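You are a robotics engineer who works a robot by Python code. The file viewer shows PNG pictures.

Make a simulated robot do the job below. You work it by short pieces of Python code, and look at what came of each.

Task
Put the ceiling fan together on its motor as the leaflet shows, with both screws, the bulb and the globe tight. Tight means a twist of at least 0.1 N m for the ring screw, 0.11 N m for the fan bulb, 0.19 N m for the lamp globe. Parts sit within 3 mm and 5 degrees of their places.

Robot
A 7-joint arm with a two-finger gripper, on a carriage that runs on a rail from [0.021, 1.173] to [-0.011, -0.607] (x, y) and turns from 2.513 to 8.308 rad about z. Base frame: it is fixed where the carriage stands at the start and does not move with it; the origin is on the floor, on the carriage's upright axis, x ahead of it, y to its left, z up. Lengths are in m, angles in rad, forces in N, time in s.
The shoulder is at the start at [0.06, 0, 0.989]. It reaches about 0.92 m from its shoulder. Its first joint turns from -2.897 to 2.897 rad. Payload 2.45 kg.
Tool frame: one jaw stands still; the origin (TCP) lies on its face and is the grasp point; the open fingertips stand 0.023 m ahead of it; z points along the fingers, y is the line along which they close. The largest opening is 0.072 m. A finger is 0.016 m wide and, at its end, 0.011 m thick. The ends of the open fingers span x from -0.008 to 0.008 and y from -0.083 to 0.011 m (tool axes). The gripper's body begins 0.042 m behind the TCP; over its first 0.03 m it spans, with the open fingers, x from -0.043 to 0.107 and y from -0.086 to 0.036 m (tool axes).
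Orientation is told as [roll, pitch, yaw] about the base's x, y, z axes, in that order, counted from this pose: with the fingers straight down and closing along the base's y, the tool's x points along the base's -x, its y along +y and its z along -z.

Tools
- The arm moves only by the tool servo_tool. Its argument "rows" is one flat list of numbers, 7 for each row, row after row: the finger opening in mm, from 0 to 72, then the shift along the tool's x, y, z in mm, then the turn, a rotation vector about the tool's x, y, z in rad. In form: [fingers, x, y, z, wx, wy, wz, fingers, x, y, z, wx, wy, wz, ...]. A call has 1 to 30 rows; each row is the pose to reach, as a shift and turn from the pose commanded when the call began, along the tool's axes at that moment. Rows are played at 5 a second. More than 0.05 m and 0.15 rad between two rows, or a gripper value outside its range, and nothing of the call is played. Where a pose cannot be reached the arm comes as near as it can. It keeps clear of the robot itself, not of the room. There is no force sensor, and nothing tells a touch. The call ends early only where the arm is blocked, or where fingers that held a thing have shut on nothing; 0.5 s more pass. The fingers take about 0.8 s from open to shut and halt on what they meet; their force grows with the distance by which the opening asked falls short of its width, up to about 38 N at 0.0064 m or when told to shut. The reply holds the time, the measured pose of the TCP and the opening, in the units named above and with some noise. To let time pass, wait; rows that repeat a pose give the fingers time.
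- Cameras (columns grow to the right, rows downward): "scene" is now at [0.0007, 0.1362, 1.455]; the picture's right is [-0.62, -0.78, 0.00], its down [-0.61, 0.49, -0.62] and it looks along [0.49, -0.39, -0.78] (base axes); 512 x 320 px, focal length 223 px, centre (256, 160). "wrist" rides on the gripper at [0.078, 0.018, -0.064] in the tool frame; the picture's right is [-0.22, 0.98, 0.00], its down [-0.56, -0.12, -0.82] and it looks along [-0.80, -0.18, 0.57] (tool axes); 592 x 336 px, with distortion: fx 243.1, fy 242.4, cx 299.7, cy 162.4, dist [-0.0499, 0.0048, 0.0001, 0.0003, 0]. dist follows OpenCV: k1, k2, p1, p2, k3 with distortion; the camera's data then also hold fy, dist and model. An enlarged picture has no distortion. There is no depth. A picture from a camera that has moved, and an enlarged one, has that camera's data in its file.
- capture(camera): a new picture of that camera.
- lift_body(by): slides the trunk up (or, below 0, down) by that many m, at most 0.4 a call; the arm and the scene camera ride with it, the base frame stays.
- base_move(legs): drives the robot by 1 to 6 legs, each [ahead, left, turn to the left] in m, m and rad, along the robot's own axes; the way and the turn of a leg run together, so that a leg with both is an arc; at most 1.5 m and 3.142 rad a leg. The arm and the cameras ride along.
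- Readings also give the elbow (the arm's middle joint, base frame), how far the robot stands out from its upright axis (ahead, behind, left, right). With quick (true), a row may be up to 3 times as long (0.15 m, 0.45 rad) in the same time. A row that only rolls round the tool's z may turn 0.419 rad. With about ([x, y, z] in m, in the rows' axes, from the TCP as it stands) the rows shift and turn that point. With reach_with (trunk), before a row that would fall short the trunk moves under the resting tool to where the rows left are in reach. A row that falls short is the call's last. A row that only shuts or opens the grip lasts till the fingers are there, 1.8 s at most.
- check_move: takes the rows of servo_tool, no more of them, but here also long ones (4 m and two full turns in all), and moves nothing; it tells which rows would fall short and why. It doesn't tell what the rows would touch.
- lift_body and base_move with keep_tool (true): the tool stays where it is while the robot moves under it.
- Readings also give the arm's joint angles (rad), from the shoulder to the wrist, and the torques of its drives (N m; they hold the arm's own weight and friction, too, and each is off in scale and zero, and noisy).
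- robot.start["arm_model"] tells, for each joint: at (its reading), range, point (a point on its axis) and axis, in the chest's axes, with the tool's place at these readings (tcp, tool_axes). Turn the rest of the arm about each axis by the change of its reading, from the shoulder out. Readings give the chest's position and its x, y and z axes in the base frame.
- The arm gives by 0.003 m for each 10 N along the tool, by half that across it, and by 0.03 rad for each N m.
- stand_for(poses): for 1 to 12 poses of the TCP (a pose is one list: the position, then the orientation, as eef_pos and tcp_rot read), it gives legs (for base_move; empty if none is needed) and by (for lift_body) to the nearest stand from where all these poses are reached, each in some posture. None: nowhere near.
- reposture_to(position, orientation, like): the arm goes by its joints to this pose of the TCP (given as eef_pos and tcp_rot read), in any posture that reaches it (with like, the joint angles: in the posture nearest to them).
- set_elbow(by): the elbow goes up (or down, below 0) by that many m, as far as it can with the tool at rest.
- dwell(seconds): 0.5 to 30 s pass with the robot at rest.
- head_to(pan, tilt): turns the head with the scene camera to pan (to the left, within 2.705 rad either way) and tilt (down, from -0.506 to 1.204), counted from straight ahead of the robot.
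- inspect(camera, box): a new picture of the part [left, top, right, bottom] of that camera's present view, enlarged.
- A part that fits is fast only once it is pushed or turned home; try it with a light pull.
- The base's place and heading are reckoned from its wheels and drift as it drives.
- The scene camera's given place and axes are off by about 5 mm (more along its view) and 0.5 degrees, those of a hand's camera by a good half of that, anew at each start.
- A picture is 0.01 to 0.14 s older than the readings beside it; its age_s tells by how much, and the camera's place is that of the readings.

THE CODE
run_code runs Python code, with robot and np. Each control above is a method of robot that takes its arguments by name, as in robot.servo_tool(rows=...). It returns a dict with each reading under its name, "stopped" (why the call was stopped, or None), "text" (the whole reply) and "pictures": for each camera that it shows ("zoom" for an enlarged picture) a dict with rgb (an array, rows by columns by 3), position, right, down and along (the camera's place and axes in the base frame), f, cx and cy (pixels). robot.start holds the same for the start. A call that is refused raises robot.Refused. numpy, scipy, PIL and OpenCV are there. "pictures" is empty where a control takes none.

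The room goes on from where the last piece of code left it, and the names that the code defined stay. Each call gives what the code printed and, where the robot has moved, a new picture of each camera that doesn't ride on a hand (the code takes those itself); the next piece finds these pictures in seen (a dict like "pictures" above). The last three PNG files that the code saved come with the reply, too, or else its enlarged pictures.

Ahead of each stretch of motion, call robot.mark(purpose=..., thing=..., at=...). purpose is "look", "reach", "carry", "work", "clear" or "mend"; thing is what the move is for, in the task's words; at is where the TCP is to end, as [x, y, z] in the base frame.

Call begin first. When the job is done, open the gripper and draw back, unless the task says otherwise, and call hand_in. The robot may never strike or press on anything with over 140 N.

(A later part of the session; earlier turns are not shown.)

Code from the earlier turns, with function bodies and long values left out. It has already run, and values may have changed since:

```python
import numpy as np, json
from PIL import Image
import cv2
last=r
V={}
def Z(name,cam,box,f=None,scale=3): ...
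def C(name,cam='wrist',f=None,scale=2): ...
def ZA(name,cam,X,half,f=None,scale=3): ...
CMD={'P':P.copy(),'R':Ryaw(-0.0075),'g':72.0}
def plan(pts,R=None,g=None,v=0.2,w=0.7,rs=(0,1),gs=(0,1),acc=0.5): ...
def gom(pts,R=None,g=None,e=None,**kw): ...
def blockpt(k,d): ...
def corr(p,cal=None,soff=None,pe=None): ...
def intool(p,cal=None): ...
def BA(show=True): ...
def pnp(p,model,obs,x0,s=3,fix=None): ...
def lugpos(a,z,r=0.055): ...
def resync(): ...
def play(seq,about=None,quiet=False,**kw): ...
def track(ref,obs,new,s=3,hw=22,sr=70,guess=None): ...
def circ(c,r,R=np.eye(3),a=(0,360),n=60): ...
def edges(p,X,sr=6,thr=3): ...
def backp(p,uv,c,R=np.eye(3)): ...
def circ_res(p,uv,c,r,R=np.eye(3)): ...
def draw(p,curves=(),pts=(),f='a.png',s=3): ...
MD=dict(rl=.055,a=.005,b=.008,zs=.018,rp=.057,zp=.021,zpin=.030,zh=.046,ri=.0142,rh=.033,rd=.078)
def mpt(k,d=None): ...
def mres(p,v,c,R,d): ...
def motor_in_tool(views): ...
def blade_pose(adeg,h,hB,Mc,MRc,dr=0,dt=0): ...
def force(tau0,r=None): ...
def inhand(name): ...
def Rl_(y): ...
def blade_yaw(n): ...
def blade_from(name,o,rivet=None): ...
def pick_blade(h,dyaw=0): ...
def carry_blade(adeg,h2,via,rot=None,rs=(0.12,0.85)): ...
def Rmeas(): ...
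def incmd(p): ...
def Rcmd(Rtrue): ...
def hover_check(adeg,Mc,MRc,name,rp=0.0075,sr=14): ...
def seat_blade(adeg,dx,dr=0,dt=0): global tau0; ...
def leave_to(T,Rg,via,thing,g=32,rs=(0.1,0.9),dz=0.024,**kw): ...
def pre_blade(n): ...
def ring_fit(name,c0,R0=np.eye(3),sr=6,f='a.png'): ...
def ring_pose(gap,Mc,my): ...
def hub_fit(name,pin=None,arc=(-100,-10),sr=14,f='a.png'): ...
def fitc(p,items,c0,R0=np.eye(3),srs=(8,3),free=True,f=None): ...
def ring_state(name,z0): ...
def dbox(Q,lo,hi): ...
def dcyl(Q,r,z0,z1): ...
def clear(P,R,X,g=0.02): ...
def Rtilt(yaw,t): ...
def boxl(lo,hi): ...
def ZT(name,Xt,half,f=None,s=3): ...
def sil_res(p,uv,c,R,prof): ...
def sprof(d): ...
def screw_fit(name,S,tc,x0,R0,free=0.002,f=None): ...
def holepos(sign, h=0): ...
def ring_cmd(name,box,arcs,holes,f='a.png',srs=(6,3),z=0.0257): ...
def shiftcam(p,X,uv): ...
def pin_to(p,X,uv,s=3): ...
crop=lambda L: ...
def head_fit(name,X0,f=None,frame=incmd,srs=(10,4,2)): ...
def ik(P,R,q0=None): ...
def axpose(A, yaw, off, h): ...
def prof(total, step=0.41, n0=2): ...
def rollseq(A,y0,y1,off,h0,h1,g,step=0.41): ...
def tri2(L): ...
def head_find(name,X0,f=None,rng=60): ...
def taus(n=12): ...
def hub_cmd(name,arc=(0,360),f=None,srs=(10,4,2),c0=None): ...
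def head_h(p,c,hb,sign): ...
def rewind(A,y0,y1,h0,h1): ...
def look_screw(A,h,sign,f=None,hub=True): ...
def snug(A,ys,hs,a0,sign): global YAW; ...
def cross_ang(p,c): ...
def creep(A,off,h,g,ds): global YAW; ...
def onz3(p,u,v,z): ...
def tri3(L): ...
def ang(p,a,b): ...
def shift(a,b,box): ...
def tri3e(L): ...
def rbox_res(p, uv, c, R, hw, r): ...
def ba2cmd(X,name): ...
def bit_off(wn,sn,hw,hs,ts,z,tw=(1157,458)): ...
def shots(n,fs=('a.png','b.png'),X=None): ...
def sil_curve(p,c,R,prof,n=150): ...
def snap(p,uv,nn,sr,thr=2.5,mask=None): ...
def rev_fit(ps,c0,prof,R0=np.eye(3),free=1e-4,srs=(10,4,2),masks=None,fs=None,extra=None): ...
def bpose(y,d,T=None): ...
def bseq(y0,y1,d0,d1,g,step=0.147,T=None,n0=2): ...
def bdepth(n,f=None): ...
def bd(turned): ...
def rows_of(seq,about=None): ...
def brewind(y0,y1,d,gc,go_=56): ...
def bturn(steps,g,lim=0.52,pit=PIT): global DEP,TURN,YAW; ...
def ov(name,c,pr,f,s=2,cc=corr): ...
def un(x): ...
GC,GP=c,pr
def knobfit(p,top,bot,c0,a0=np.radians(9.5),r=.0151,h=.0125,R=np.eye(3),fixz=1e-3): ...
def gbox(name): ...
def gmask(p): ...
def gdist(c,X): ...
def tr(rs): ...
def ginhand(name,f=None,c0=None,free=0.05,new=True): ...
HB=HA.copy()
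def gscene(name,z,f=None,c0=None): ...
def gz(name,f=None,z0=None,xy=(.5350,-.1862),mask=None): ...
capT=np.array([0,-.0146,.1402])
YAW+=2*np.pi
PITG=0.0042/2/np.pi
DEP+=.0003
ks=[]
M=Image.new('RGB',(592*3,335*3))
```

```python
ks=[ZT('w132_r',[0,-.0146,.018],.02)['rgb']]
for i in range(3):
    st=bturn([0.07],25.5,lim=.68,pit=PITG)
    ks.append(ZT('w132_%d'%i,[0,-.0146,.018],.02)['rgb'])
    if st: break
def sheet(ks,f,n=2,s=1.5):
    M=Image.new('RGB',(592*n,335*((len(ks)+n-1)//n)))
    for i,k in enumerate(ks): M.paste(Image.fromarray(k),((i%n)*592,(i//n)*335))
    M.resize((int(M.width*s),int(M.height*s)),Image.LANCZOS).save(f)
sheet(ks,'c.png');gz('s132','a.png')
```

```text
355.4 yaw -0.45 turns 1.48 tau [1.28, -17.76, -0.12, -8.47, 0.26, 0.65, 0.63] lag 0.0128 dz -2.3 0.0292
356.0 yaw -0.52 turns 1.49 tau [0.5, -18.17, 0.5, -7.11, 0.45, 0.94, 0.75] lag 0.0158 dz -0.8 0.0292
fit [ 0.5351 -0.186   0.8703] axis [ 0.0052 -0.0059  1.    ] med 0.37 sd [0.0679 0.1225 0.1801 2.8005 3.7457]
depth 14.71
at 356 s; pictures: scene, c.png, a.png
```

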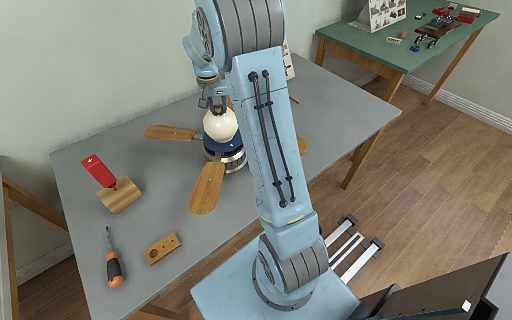

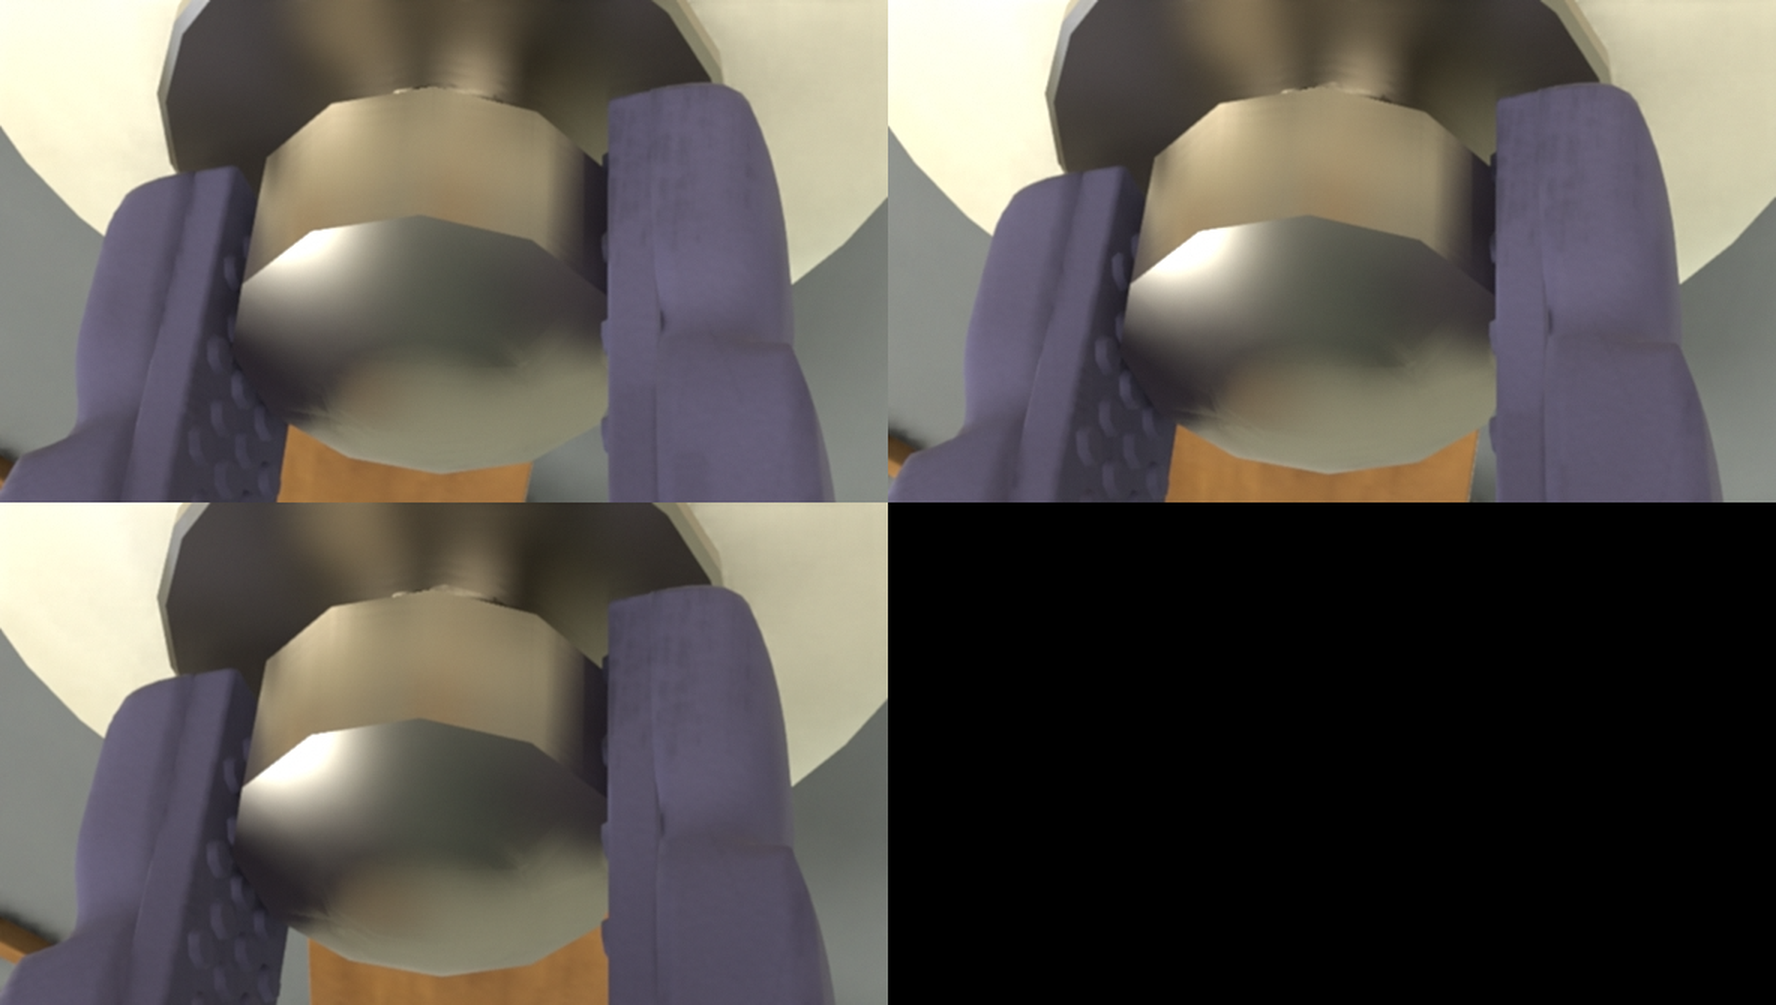

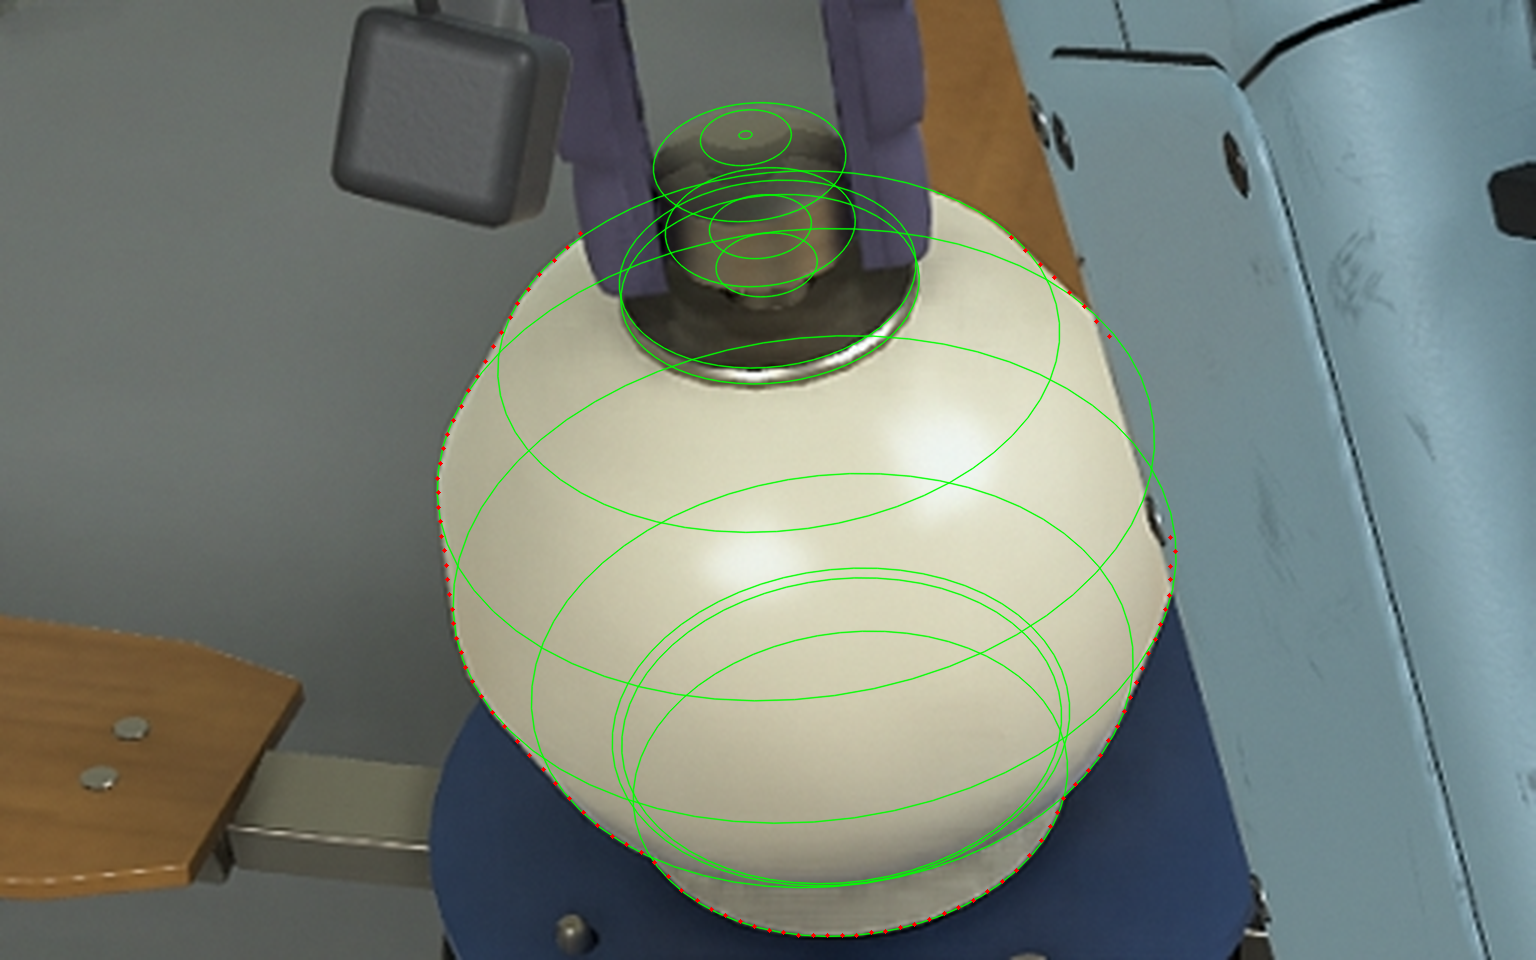

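```python
bturn([0.06],25.5,lim=.9,pit=PITG)
ks.append(ZT('w133',[0,-.0146,.018],.02)['rgb']);sheet(ks,'c.png');print(last['text'])
```

```text
356.5 yaw -0.58 turns 1.5 tau [1.22, -18.49, 0.33, -7.3, 0.33, 0.7, 0.7] lag 0.0148 dz -0.9 0.0292
time: 356.5
eef_pos: [0.5445, -0.1741, 1.0104]
tcp_rot: [0.002, -0.005, -0.562]
grip_width: 0.0292
joint angles: [0.202, 0.443, -0.051, 1.714, -0.288, 1.154, -0.023]
joint torques: [1.22, -18.49, 0.33, -7.3, 0.33, 0.7, 0.7]
elbow: [0.2629, -0.0992, 1.3388]
joints allow a turn about the tool's z of: [5.061, -3.491]
trunk travel left (down, up): [-0.472, 0.118]
robot x, y, heading: [-0.001, -0.0518, -0.008]
stands out: [0.608, 0.228, 1.436, 0.766]
chest position: [-0.0006, -0.0526, 0.9889]
chest axes: [[1.0, -0.0077, -0.0002], [0.0077, 1.0, 0.0001], [0.0002, -0.0001, 1.0]]
head pan, tilt: [-0.672, 0.901]
at 357 s; pictures: scene, c.png
```

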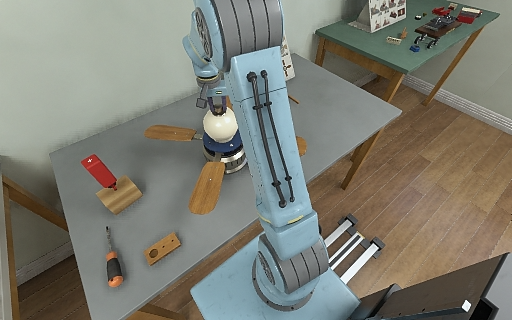

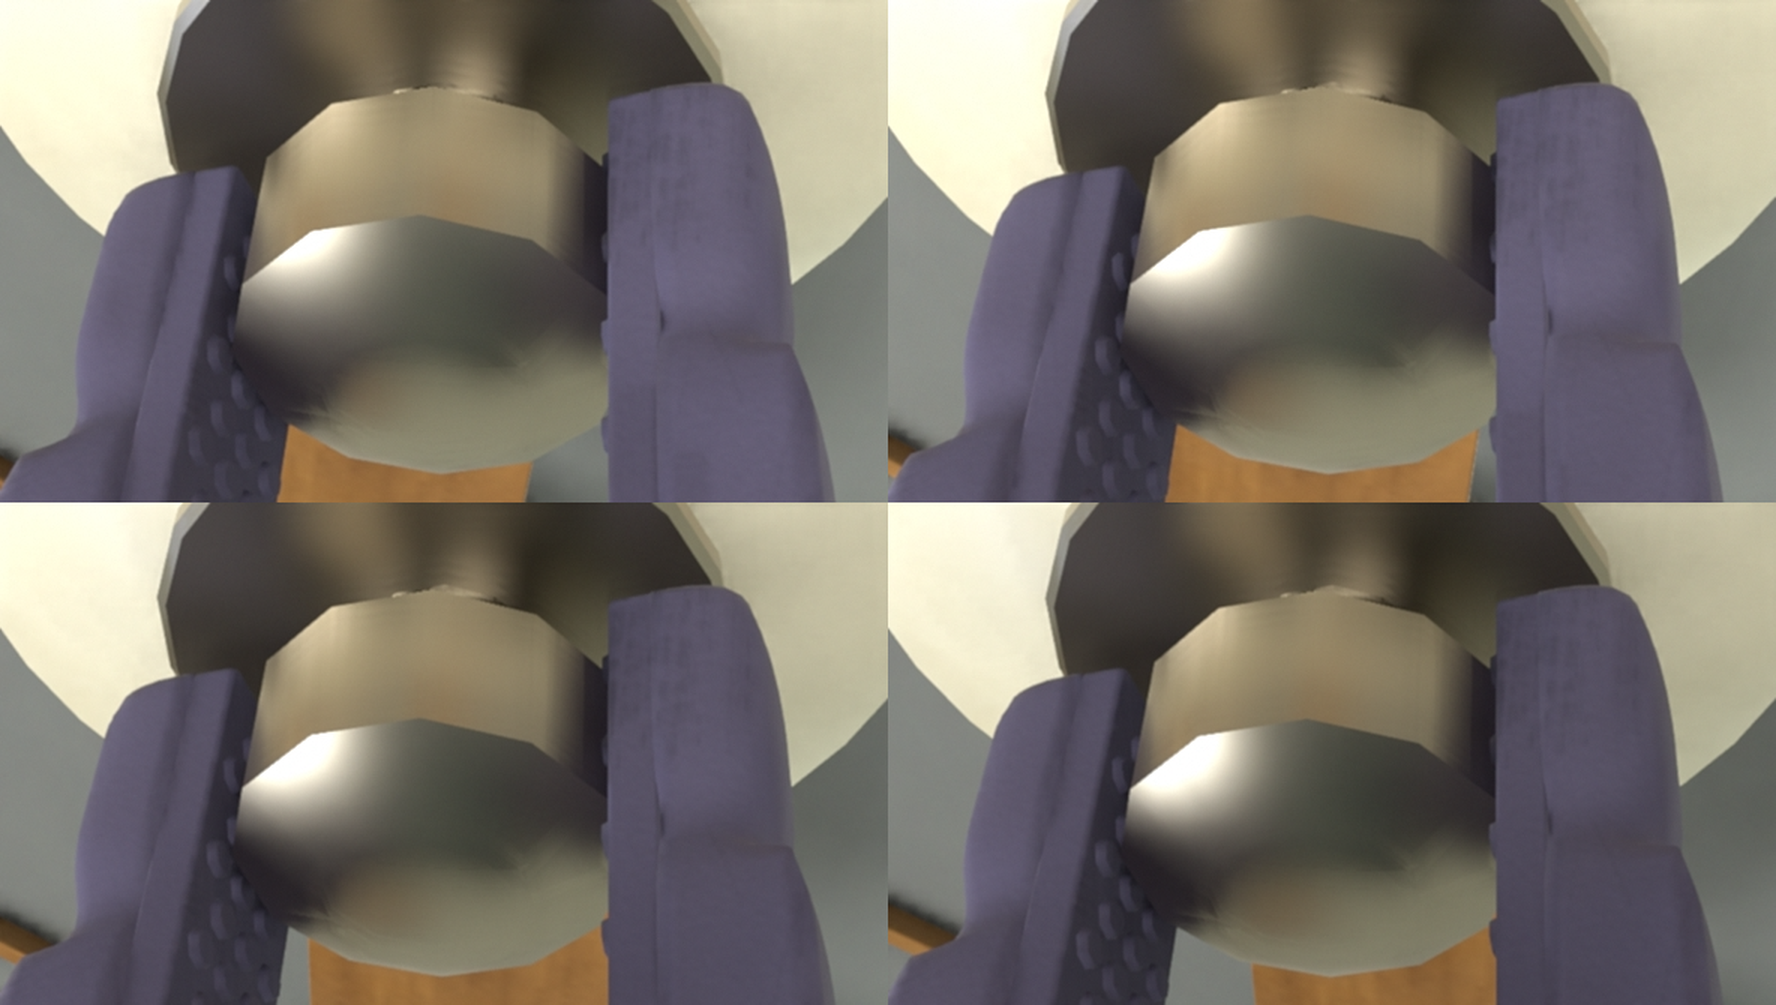

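```python
r=robot.check_move(rows=[25.5,0,0,0,0,0,0]);print(list(r))
gz('s133')
sheet2=np.hstack([V['s130']['rgb'],V['s133']['rgb']]);Image.fromarray(sheet2).resize((2048,640),Image.LANCZOS).save('a.png')
a=cv2.cvtColor(V['s130']['rgb'],cv2.COLOR_RGB2GRAY)[200:310,0:130].astype(np.float32);b=cv2.cvtColor(V['s133']['rgb'],cv2.COLOR_RGB2GRAY)[200:310,0:130].astype(np.float32)
print(cv2.phaseCorrelate(a,b),[(V[k]['f'],V[k]['cx'],V[k]['cy']) for k in ('s130','s133')])
C('w133f','wrist','b.png')
print([k for k in V][:40])
```

```text
['stopped', 'text', 'every row is in reach', 'pictures']
fit [ 0.535  -0.1862  0.87  ] axis [ 0.0133 -0.0062  0.9999] med 0.45 sd [0.0731 0.1331 0.2057 2.8289 4.3777]
depth 15.0
((0.40050466841206855, 0.04345710021411264), 0.9693695657047224) [(1550.4, 513.4, 431.3), (1550.4, 513.4, 431.3)]
['zm', 'zb', 'zl', 'zs', 'zbu', 'zd', 'wm', 'wb', 'wr', 'wb2', 'ws', 'wg', 'w1', 's1m', 's1b', 'w1a', 'w1r', 'w1c', 'f1', 'f2', 'w2', 'w2a', 'w2b', 'w2c', 'w2d', 'w3', 'w3a', 'w4a', 'w5', 'w5a', 'w5b', 'w6', 'w6a', 'w6b', 's6a', 'w7a', 'w8a', 'w9a', 'w9', 'w10']
at 357 s; pictures: scene, b.png
```

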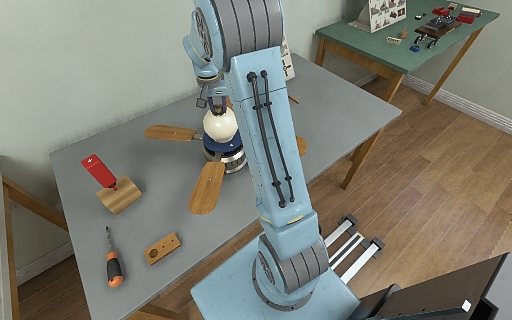

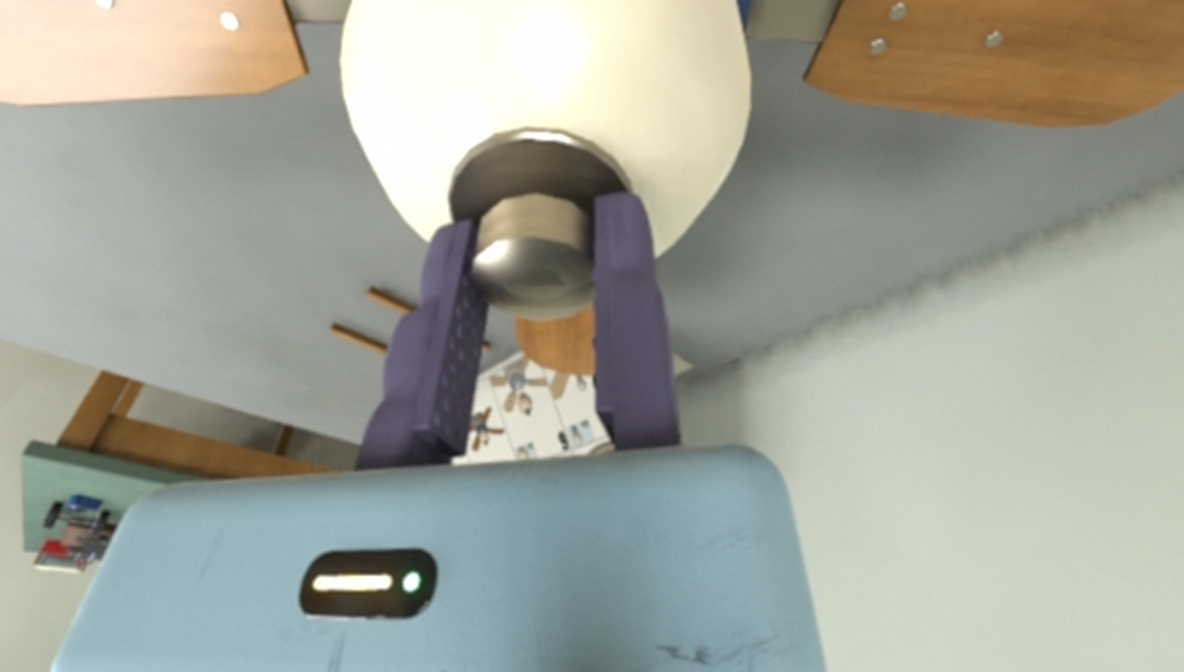

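```python
z=Z('w133l','wrist',[205,185,305,241]);Image.fromarray(z['rgb'][::-1,::-1]).resize((1776,1005),Image.LANCZOS).save('a.png')
Image.fromarray(V['zl']['rgb']).resize((1536,960),Image.LANCZOS).save('b.png')
p=corr(V['w74b']);draw(p,[circ(GC+[0,0,z],r) for r,z in GP],[],'c.png')
print([(k,round(V[k]['f'])) for k in V if V[k].get('cam')=='scene'])
```

```text
[('zm', 1251), ('zb', 751), ('zl', 460), ('zs', 1783), ('zbu', 1097), ('zd', 1019), ('s1m', 1321), ('s1b', 620), ('s6a', 1426), ('s10a', 820), ('s11a', 2853), ('s12a', 2853), ('s18a', 990), ('s19a', 990), ('s21a', 2972), ('s23a', 1169), ('s25a', 2743), ('s27a', 1150), ('s29a', 2853), ('s31a', 1169), ('s34a', 1132), ('s37a', 1297), ('s39a', 1297), ('s40a', 759), ('s41a', 914), ('s44a', 3566), ('s44', 2743), ('s45', 2743), ('s73', 1189), ('s74', 1877), ('s77', 2972), ('s78', 2972), ('s90', 810), ('s92', 1928), ('s93', 3396), ('s94', 3396), ('s95', 3396), ('s96', 3396), ('s97', 3396), ('s98', 3101), ('s99', 3101), ('s101', 1928), ('s102', 1928), ('s103', 1877), ('s106', 2547), ('s107', 2547), ('s108', 2547), ('s109', 2547), ('s110', 2547), ('s112', 2547), ('s113', 2547), ('s120', 223), ('s120g', 1346), ('s120k', 3566), ('s121', 1081), ('s122', 2547), ('s124', 914), ('s124h', 2547), ('s125', 1621), ('s125h', 3242), ('s126', 1621), ('s126h', 3242), ('s127', 1517), ('s128_0', 1550), ('s128_1', 1550), ('s128_2', 1517), ('s129_0', 1550), ('s129_1', 1550), ('s129_2', 1550), ('s130', 1550), ('s131_0', 1550), ('s131_1', 1550), ('s131_2', 1550), ('s132', 1550), ('s133', 1550)]
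at 357 s; pictures: a.png, b.png, c.png
```

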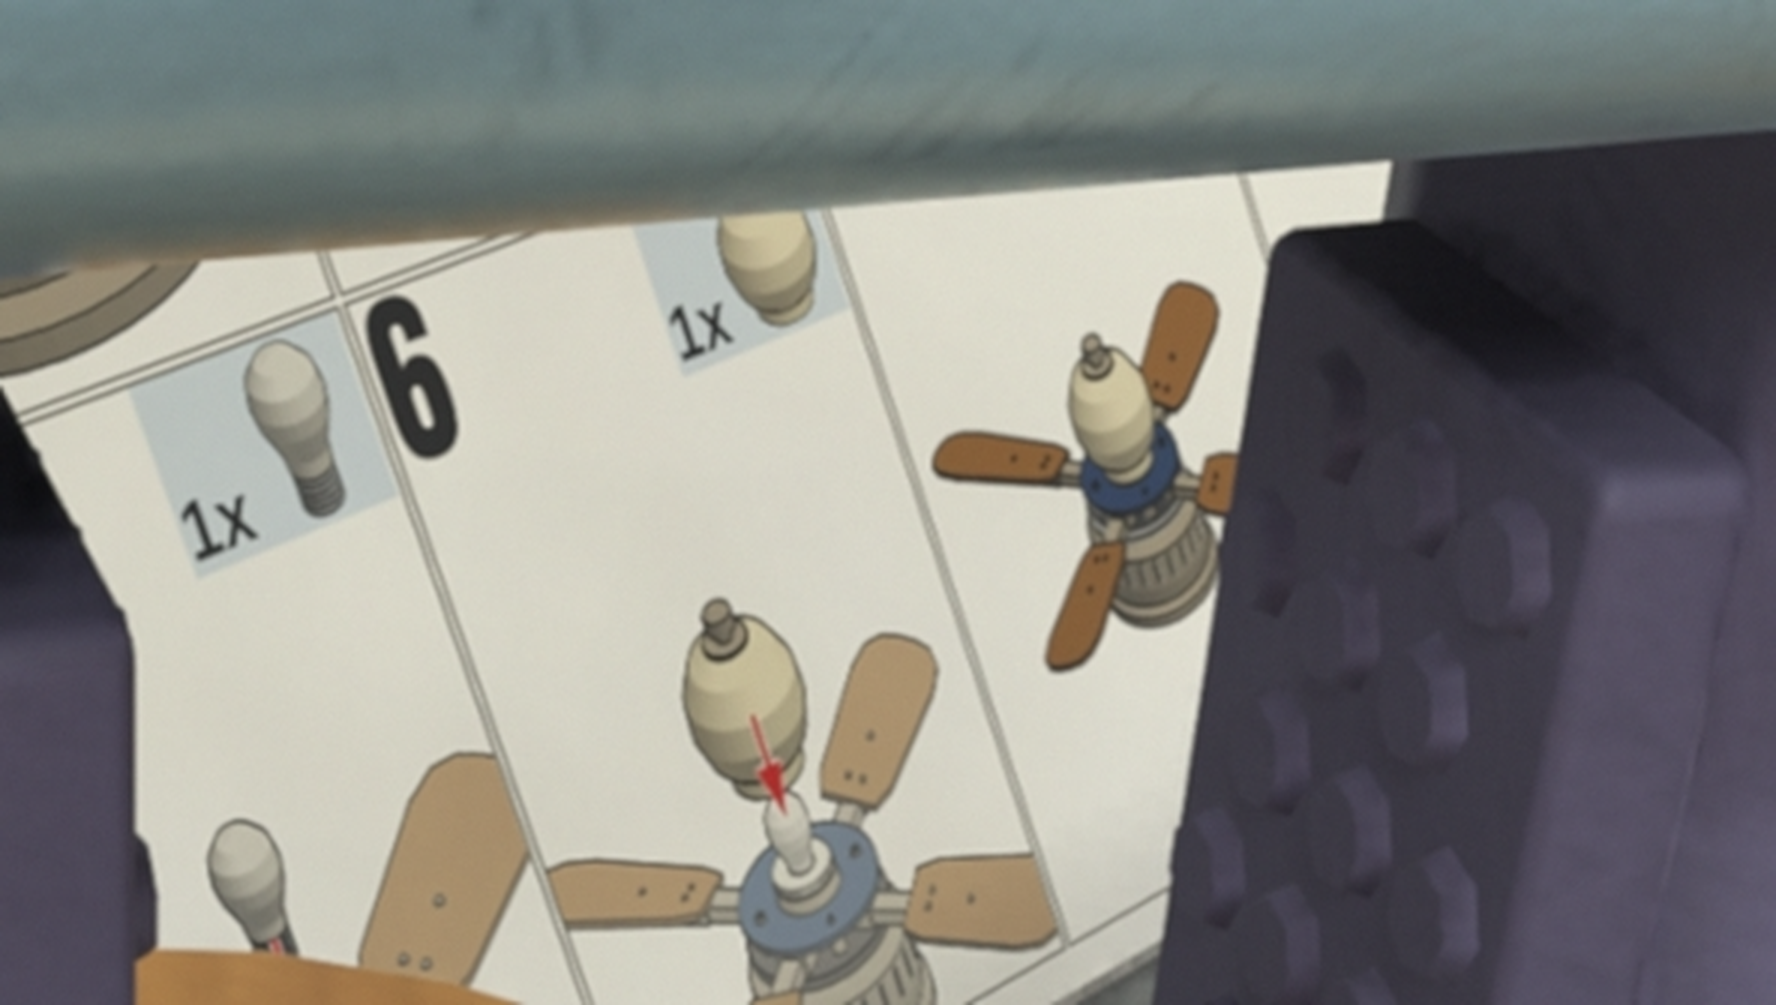

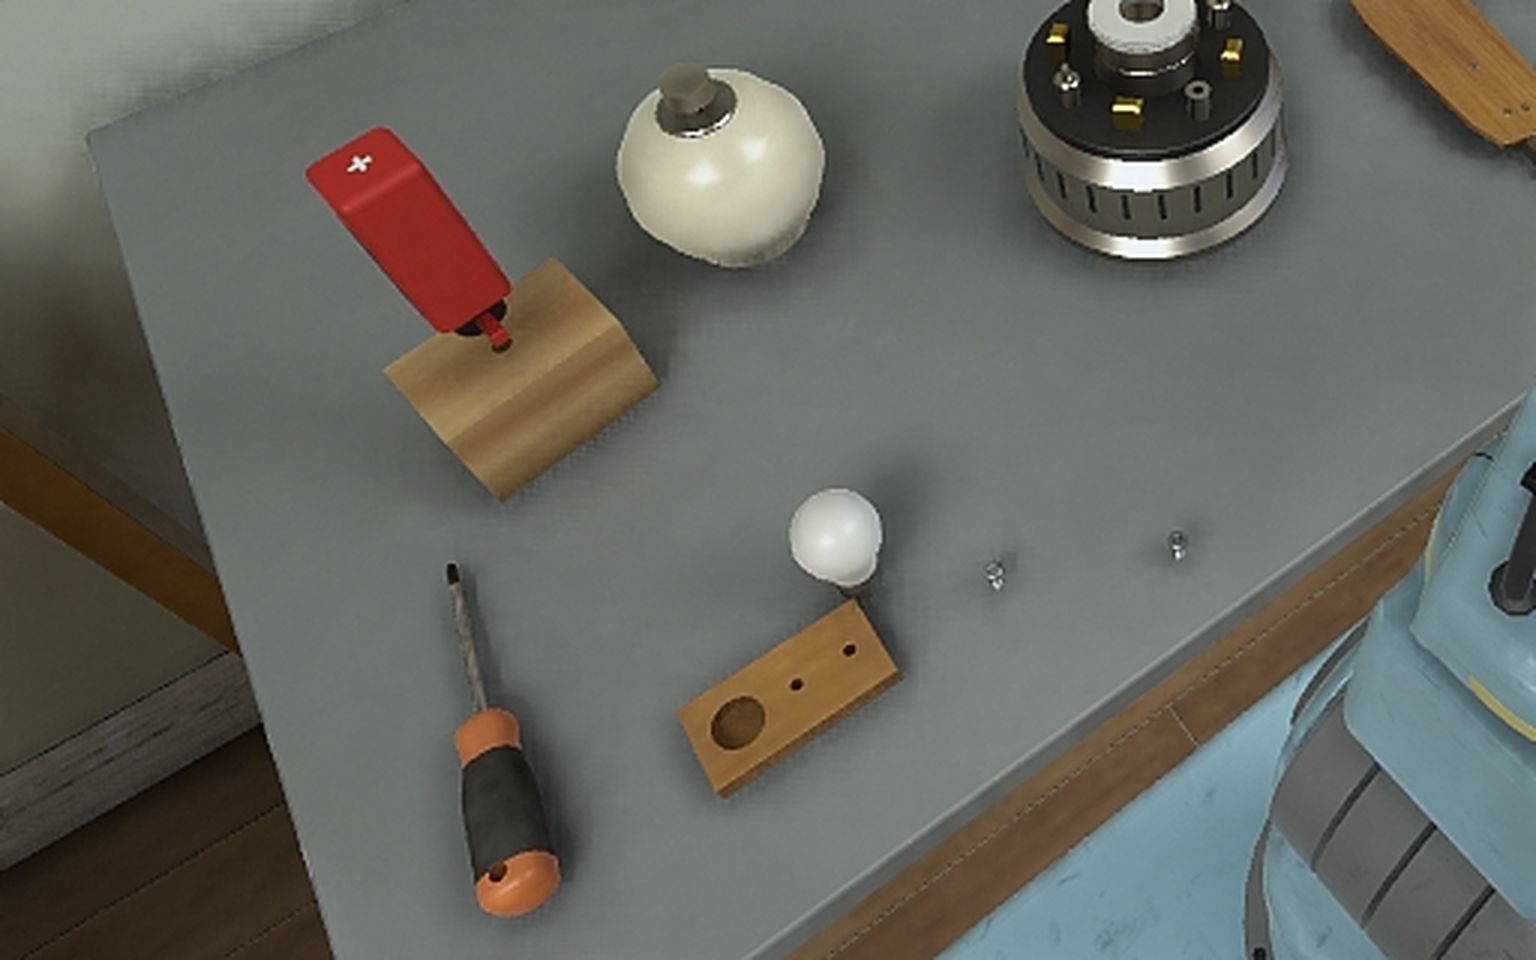

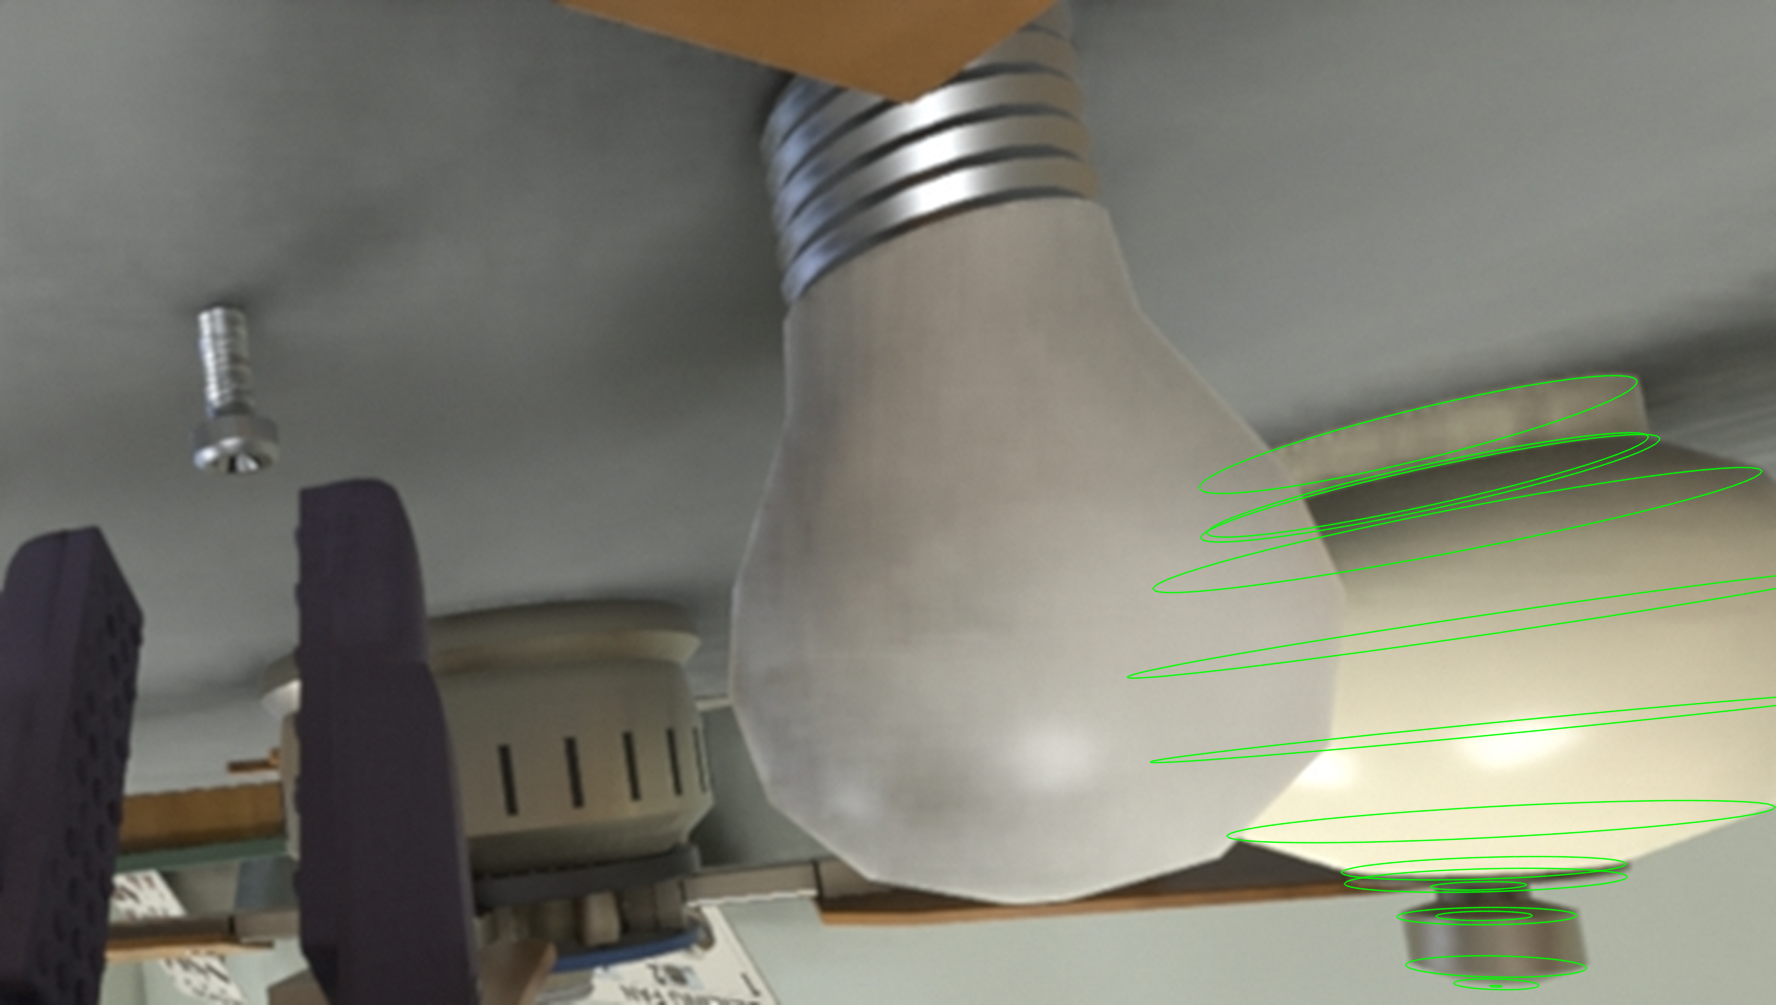

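```python
zs=[Z('w133m','wrist',[228,200,256,224]) for i in range(6)]
im=np.mean([z['rgb'] for z in zs],0).astype(np.uint8);V['w133m']['rgb']=im;print(im.shape,zs[0]['f'])
Image.fromarray(im[::-1,::-1]).resize((1776,1005),Image.LANCZOS).save('a.png');print(MD)
```

```text
(335, 592, 3) 3319.6
{'rl': np.float64(0.0549666902019695), 'a': np.float64(0.005069958870407974), 'b': np.float64(0.008049107887028893), 'zs': np.float64(0.01651560101379378), 'rp': 0.057, 'zp': np.float64(0.01910852948690858), 'zpin': np.float64(0.028233013645515205), 'zh': np.float64(0.044390424848534706), 'ri': np.float64(0.013937297534284755), 'rh': np.float64(0.031594425084338185), 'rd': np.float64(0.07674549537571092)}
at 357 s; pictures: a.png
```

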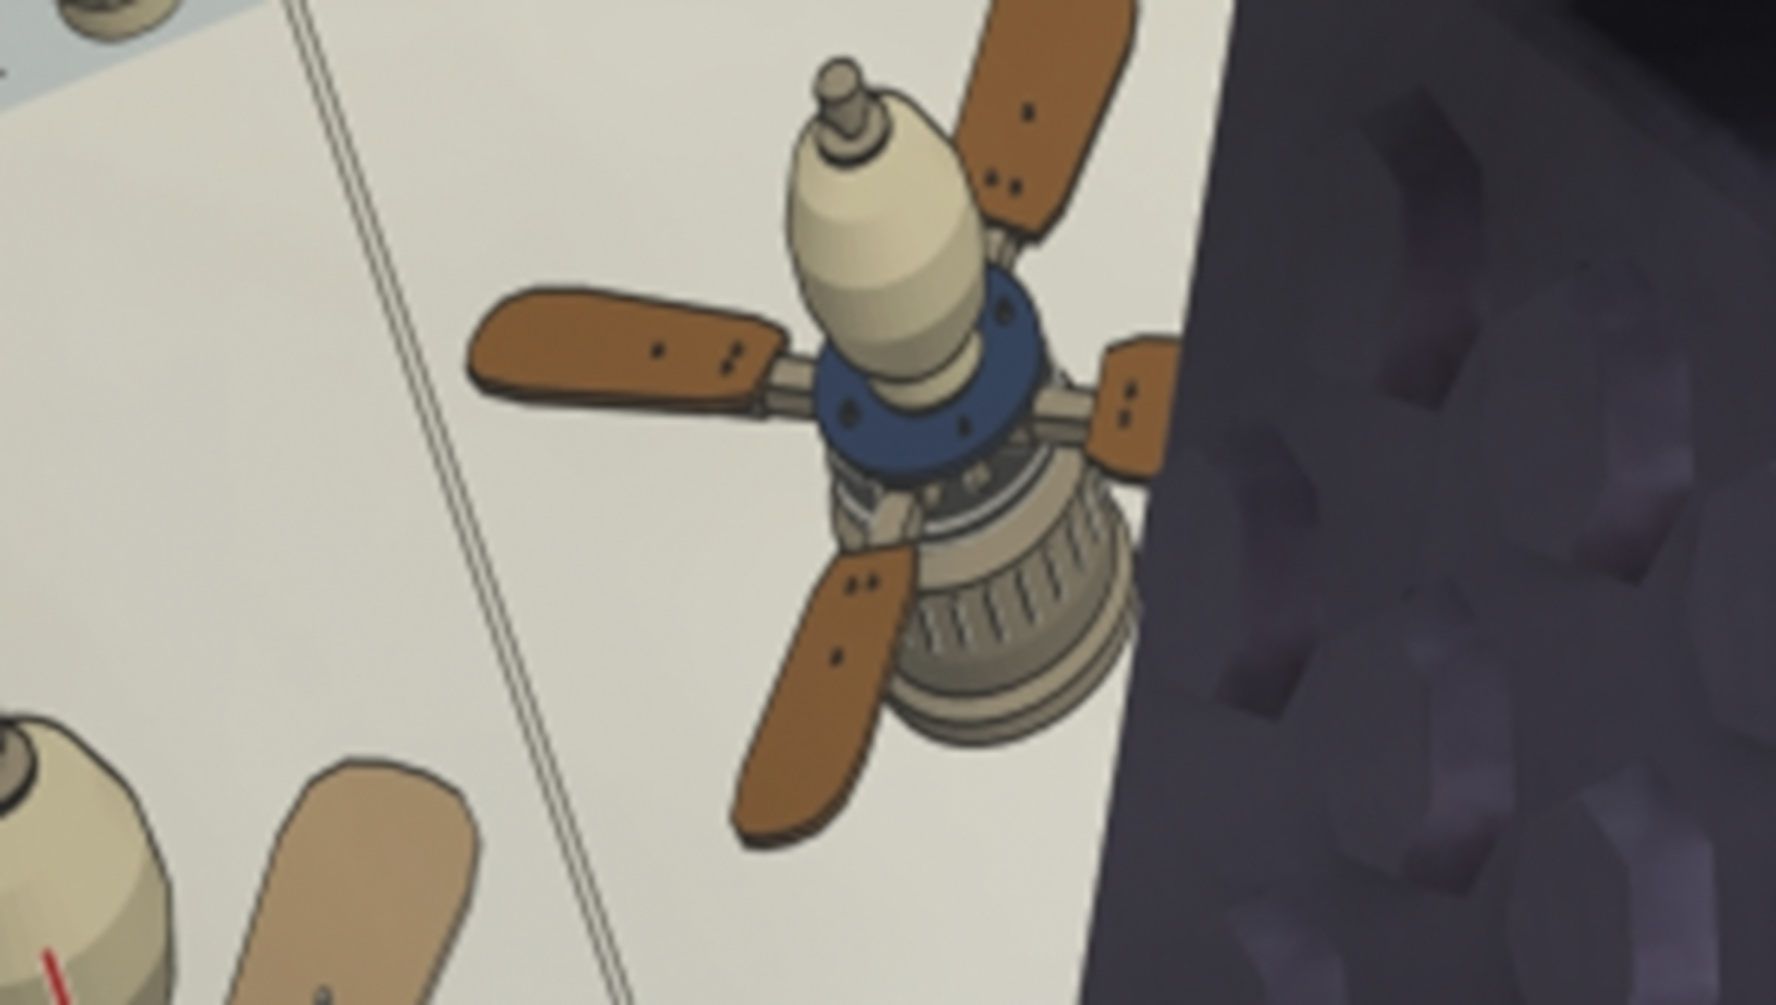

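```python
To=capT.copy();To[1]=-.021
P1,R1=bpose(YAW,DEP,To);Pe=np.array([0.42,-0.28,1.13])
sv=dict(CMD);CMD.update(P=P1,g=50)
sq=plan([P1+[0,0,.04],P1+[0,0,.09],Pe],g=72,v=0.16,gs=(.25,1))
CMD.update(sv)
seq=[(CMD['P'],CMD['R'],50),(P1,R1,50)]+sq
robot.mark(purpose='clear',thing='lamp globe',at=[float(v) for v in Pe])
play(seq)
gz('s134',None,z0=.870)
ZA('s134a','scene',HB,.26,'a.png');ZA('s134b','scene',HB+[0,0,.02],.11,'b.png');C('s134f','scene','c.png',3)
```

```text
t 360.0 stopped None P [ 0.4197 -0.2829  1.1282] rpy [ 0.0011  0.0011 -0.5791] g 0.0721 
  err mm [-0.3113 -2.8774 -1.7507] rot [ 0.0015  0.0003 -0.0023] 
  q [0.424, 0.18, -0.161, 1.731, -0.391, 1.463, -0.443] tau [1.52, -14.15, 0.02, -9.89, -0.13, -0.15, 0.36]
fit [ 0.5351 -0.186   0.8699] axis [ 0.0146 -0.0085  0.9999] med 0.49 sd [0.0804 0.149  0.1944 3.3277 3.8879]
depth 15.07
at 360 s; pictures: scene, a.png, b.png, c.png
```

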